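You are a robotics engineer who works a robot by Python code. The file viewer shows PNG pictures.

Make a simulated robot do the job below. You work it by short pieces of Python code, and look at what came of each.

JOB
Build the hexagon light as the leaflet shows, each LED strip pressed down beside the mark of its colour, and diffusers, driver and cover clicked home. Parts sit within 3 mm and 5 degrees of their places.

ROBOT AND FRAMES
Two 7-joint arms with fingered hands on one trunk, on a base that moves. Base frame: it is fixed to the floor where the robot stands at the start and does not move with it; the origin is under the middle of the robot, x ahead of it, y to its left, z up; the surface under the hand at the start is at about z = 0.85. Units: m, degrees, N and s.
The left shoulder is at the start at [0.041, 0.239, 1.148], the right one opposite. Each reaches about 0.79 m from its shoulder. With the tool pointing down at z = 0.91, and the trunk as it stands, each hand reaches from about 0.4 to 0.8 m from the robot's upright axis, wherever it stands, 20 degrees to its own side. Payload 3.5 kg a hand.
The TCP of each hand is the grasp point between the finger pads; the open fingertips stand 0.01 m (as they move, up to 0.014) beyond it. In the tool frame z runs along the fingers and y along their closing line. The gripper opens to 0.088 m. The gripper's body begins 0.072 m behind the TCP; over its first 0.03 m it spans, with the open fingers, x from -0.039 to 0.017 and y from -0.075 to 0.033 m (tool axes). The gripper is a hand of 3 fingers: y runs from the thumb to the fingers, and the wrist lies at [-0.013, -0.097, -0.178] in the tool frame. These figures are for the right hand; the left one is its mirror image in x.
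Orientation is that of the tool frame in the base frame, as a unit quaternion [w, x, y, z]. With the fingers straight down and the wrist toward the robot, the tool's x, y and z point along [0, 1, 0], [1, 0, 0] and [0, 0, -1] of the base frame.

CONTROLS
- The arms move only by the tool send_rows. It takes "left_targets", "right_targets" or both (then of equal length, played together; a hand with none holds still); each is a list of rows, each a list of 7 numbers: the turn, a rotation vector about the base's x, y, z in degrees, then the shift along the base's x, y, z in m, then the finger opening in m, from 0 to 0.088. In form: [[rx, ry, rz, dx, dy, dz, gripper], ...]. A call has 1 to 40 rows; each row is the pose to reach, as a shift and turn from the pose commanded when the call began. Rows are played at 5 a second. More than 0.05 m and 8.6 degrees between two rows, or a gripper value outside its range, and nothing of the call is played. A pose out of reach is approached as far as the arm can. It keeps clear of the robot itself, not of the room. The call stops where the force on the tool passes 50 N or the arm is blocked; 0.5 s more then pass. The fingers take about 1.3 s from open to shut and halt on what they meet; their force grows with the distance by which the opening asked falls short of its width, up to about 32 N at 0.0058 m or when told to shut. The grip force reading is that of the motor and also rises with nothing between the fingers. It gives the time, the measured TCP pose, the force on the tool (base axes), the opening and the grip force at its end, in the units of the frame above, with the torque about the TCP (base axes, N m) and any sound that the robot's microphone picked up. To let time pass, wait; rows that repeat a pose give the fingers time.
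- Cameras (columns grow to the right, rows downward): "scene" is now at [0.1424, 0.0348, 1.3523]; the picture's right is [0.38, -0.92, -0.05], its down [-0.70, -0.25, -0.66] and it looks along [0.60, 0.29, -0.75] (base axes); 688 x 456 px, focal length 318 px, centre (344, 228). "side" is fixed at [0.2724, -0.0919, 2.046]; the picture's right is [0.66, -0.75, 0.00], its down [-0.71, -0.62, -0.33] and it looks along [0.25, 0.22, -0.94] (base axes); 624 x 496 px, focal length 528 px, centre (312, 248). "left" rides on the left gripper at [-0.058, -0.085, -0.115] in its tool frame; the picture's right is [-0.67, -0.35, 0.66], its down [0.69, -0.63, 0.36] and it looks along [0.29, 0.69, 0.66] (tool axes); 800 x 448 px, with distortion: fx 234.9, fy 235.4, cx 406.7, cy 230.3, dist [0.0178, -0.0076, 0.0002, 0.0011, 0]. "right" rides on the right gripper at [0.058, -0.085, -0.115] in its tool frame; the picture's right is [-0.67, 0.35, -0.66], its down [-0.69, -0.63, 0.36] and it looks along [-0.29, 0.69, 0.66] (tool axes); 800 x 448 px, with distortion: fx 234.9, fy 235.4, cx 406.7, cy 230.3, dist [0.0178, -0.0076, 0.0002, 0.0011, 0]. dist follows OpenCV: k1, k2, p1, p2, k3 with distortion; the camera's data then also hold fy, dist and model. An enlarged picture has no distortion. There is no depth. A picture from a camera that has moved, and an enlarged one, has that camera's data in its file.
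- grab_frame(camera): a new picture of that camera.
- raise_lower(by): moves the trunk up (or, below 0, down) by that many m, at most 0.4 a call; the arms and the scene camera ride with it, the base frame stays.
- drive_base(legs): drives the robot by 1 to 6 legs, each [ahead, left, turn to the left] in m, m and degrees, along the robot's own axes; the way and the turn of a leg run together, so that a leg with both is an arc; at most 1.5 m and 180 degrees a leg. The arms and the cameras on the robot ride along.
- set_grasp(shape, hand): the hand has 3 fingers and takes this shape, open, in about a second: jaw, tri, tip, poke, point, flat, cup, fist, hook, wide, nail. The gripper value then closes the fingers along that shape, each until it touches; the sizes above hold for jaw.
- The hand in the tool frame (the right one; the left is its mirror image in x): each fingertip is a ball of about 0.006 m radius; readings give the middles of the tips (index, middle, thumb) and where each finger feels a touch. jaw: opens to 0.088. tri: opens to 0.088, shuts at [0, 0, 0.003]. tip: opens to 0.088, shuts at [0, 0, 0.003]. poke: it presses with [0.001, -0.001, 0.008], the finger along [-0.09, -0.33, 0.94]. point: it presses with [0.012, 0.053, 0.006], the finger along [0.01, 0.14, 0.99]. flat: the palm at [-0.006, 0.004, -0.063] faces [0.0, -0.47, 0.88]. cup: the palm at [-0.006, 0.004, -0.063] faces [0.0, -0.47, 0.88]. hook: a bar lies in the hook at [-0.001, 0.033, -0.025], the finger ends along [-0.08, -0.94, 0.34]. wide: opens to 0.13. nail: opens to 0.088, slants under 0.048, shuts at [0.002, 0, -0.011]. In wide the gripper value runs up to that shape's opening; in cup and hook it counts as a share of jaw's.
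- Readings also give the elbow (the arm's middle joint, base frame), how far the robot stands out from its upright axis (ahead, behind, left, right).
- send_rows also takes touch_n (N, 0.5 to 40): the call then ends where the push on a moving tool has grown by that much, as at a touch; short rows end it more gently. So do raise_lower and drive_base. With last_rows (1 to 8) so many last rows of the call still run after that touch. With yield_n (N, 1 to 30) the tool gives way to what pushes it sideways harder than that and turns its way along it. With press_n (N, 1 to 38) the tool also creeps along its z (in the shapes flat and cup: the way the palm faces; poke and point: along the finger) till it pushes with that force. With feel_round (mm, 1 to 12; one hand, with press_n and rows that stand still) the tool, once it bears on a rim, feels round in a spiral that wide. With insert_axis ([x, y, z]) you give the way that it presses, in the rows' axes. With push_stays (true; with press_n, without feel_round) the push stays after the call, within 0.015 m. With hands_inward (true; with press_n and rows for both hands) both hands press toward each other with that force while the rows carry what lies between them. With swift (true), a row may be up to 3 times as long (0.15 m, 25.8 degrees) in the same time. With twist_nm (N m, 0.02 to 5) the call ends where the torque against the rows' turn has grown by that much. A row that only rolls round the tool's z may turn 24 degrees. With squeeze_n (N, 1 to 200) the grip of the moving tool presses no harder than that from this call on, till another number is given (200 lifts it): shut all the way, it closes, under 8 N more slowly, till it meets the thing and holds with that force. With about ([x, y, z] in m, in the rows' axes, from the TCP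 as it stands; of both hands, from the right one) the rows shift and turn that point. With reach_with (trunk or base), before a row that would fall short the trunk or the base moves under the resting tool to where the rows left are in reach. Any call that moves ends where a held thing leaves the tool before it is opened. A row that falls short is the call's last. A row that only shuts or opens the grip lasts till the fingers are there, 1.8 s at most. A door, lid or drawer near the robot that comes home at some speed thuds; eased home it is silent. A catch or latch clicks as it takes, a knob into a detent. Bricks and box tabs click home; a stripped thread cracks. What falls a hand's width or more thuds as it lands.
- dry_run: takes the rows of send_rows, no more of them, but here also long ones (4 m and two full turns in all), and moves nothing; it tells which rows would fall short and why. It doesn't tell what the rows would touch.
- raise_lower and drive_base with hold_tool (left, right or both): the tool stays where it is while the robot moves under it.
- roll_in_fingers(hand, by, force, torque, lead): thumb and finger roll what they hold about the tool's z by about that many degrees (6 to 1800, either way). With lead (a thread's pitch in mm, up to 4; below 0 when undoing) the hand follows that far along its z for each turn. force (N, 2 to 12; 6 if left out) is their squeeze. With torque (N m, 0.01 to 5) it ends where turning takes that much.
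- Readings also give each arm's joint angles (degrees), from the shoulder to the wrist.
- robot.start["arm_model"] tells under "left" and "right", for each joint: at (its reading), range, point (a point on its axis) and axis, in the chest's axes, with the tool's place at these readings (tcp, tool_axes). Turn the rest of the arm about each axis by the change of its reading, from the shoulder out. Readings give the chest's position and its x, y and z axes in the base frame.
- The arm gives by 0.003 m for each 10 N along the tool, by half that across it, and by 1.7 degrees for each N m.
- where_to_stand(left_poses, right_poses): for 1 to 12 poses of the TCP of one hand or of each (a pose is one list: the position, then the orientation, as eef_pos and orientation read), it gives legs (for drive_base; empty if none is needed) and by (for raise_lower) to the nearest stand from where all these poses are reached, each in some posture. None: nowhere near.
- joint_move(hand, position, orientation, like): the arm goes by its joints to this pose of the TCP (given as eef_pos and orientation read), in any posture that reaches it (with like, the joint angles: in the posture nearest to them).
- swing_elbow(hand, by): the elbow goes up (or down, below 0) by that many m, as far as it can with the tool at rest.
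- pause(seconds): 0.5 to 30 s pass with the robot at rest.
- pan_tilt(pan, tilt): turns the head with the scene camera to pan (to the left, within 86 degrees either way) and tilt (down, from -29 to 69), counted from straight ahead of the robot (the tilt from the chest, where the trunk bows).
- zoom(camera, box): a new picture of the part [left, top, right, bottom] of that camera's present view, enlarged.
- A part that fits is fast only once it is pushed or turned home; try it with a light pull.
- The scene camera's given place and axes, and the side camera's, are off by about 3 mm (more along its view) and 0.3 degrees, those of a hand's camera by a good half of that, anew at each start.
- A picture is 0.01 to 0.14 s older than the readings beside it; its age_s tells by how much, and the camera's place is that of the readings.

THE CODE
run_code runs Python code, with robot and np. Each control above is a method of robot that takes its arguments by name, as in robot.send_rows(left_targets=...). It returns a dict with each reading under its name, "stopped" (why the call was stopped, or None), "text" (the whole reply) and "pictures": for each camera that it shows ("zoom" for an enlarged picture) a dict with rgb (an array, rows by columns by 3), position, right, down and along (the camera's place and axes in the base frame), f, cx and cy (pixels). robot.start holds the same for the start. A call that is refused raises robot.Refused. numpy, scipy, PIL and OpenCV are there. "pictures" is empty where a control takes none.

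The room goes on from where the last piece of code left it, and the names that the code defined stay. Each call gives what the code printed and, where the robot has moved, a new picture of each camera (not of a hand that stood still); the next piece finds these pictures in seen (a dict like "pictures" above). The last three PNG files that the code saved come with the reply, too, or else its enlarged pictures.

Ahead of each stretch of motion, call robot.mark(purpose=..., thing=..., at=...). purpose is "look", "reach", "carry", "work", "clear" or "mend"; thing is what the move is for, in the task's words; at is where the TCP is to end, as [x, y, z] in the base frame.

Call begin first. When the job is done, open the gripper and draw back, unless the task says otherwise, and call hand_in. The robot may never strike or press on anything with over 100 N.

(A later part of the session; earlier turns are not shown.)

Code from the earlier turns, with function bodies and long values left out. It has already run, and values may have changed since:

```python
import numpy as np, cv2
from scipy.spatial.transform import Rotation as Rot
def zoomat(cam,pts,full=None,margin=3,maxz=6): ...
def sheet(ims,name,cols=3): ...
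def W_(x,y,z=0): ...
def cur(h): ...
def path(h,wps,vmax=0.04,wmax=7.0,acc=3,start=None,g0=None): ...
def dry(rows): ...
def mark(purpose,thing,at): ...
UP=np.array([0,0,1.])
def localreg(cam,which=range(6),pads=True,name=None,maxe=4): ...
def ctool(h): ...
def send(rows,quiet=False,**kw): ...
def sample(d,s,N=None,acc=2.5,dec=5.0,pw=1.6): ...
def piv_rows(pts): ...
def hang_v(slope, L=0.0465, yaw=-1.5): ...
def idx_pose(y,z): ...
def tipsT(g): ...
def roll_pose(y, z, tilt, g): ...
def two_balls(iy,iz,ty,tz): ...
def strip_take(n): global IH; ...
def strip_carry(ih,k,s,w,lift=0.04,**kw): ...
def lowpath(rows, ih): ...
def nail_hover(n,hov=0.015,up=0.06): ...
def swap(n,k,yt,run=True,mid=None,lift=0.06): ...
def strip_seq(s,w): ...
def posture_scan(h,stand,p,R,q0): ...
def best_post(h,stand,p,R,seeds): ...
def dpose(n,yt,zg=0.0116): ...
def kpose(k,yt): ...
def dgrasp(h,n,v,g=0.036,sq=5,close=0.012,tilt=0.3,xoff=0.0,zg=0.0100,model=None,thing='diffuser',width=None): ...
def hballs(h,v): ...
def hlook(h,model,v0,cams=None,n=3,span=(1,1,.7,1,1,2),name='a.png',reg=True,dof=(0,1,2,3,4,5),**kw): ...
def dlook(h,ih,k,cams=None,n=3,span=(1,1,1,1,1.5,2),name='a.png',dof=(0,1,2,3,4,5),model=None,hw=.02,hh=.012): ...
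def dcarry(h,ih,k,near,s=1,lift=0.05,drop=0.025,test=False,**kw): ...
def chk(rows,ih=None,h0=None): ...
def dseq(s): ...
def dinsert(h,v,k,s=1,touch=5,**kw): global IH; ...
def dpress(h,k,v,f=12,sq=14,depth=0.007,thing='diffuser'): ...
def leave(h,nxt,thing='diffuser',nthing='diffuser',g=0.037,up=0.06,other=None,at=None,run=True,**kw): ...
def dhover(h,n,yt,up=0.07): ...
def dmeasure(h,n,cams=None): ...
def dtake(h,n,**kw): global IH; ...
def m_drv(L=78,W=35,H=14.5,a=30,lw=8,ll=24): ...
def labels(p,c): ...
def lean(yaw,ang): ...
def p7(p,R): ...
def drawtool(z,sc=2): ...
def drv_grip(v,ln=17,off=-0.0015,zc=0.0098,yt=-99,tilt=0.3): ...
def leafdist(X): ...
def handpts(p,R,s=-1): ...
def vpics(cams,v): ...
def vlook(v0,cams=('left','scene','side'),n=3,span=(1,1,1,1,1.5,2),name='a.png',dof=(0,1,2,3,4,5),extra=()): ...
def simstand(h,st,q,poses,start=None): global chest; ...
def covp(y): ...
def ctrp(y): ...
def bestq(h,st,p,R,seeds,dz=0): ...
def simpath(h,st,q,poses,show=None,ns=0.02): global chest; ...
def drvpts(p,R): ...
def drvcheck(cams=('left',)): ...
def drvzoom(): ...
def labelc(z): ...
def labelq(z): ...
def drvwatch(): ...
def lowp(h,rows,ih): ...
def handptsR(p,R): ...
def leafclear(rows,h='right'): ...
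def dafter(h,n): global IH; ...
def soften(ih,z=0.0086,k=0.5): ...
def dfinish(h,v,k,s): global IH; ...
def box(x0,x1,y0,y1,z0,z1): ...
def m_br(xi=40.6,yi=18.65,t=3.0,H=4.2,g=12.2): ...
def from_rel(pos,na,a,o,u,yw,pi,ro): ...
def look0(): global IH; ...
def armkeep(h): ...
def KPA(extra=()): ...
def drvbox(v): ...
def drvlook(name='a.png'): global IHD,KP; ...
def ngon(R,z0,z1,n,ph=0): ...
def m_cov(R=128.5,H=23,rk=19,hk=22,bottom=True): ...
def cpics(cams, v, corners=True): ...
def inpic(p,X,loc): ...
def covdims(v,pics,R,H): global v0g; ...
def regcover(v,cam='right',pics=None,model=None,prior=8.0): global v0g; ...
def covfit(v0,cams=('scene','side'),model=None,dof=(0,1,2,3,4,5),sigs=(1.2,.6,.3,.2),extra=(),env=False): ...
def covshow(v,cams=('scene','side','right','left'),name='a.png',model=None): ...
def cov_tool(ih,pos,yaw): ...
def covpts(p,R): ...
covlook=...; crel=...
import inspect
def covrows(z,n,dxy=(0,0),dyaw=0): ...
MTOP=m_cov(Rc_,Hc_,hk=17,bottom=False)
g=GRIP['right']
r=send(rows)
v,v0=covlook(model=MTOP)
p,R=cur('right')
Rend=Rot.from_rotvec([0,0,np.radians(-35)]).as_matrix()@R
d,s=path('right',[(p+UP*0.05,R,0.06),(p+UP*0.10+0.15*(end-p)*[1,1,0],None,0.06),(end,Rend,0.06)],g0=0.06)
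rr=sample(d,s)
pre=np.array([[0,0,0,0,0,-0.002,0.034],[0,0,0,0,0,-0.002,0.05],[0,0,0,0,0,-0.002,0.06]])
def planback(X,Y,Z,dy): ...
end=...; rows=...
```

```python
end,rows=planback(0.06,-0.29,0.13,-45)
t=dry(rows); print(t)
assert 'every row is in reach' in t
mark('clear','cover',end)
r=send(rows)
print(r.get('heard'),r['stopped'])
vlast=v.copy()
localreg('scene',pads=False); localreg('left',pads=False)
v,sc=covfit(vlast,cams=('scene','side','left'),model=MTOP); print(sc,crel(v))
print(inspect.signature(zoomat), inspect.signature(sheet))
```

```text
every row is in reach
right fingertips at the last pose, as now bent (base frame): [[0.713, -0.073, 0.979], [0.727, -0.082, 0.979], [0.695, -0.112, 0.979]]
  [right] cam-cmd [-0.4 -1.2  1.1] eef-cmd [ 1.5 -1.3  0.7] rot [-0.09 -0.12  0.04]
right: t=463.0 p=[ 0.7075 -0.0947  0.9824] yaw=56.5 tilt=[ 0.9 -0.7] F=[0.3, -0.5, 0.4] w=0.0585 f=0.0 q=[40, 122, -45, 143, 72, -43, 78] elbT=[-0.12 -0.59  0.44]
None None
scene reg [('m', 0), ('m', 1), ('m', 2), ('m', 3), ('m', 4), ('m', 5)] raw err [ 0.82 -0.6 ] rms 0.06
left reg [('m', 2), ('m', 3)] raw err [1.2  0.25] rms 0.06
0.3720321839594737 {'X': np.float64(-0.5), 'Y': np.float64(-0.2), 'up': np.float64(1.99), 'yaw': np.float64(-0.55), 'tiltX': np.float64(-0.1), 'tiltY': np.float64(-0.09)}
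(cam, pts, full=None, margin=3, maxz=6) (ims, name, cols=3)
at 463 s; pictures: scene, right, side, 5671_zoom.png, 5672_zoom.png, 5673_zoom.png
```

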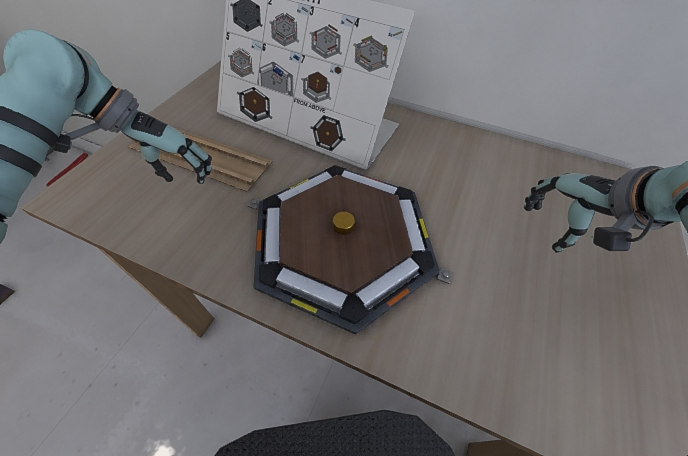

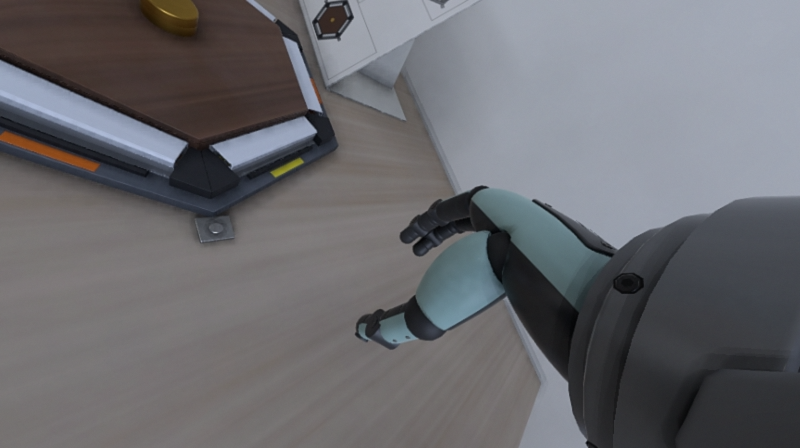

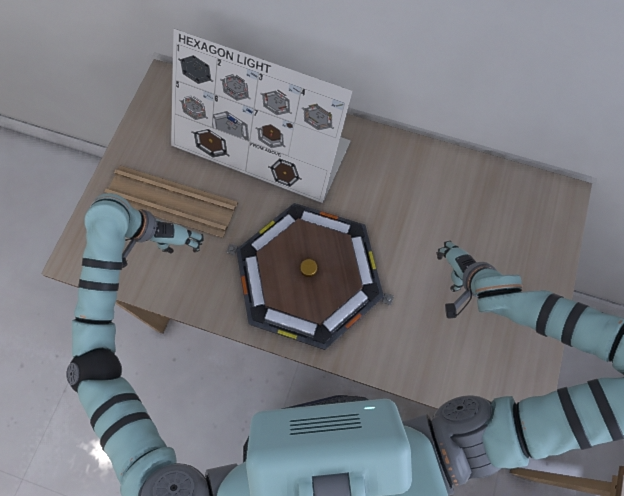

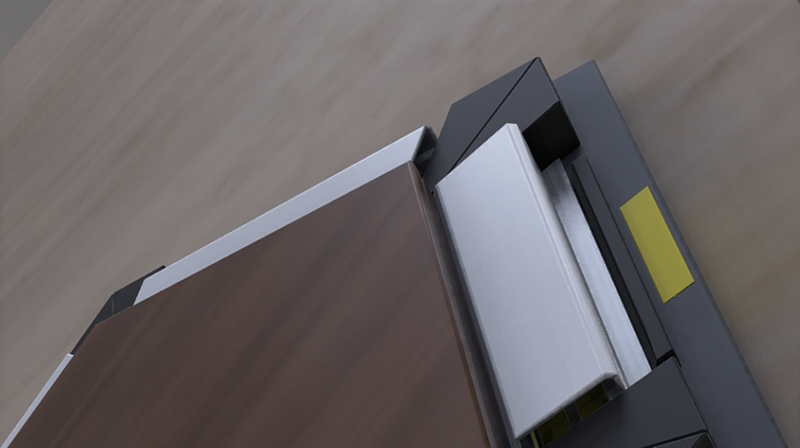

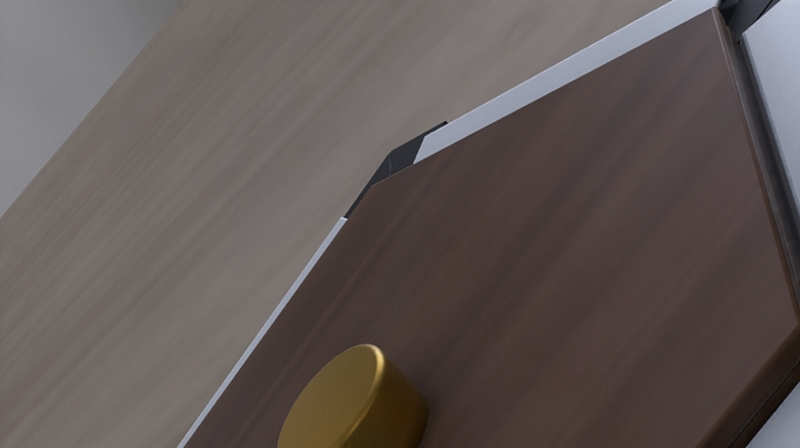

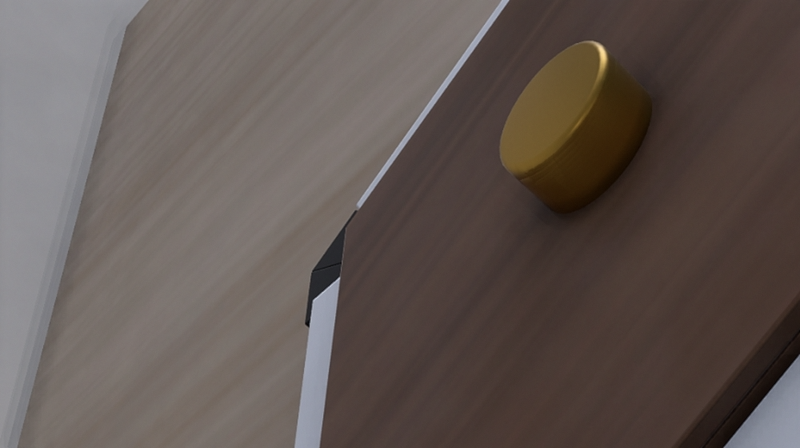

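```python
from PIL import Image
a=robot.zoom(camera='side',box=[215,190,415,360])['pictures']['zoom']['rgb']
b=robot.zoom(camera='scene',box=[235,150,465,345])['pictures']['zoom']['rgb']
c=robot.zoom(camera='side',box=[150,20,370,210])['pictures']['zoom']['rgb']
d_=robot.zoom(camera='scene',box=[205,0,425,170])['pictures']['zoom']['rgb']
ims=[Image.fromarray(np.uint8(x)) for x in (a,b,c,d_)]
ims=[i.resize((900,int(900*i.height/i.width)),Image.LANCZOS) for i in ims]
H=max(i.height for i in ims)
S=Image.new('RGB',(1800,2*H))
for k,i in enumerate(ims): S.paste(i,((k%2)*900,(k//2)*H))
S.save('a.png')
```

```text
at 463 s; pictures: a.png
```

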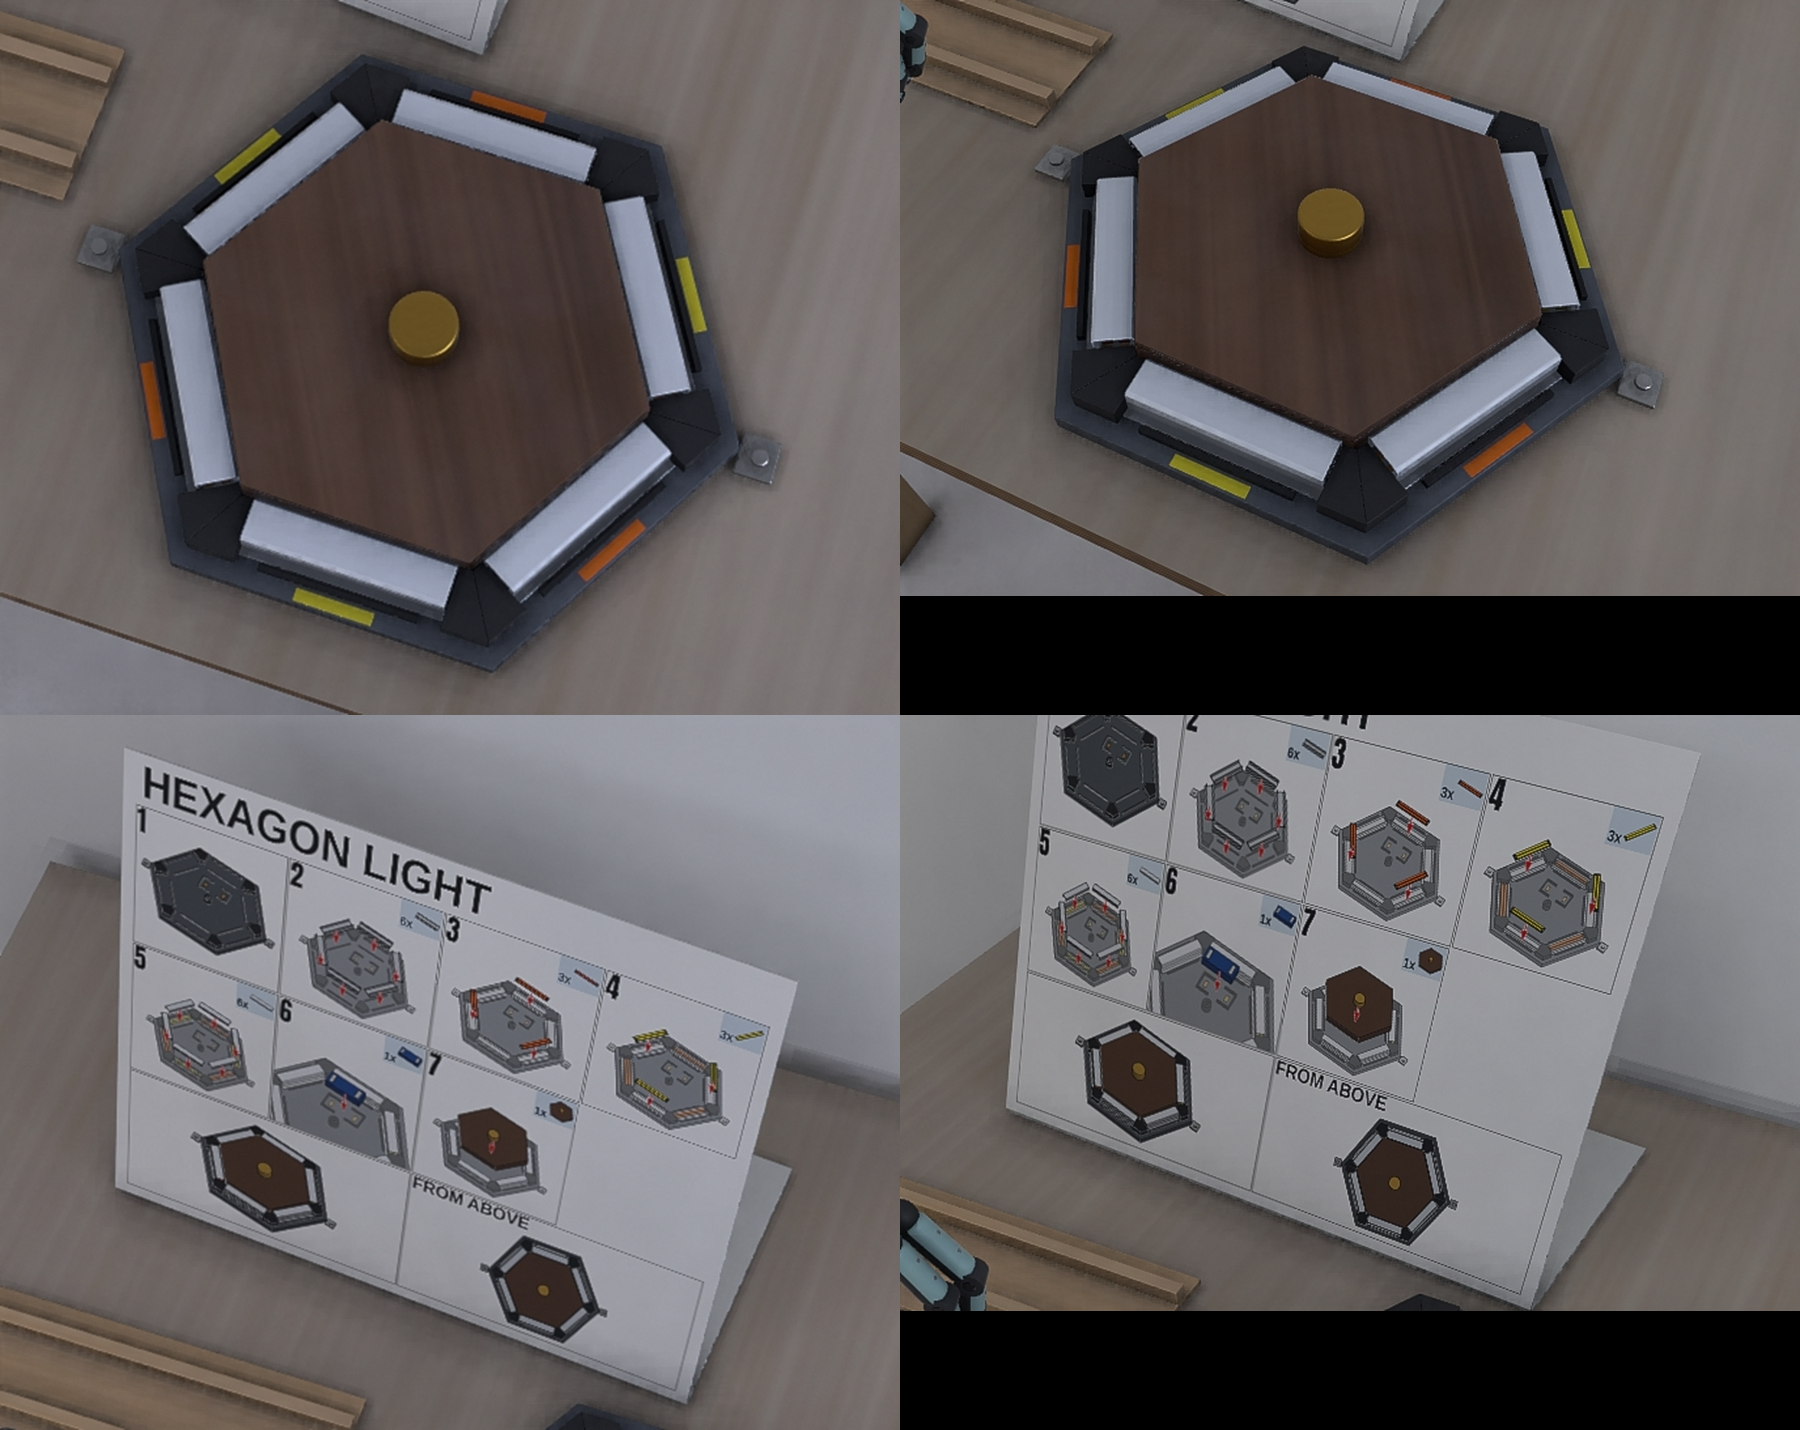

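Request:
hand_in()

```text
Handed in.
```

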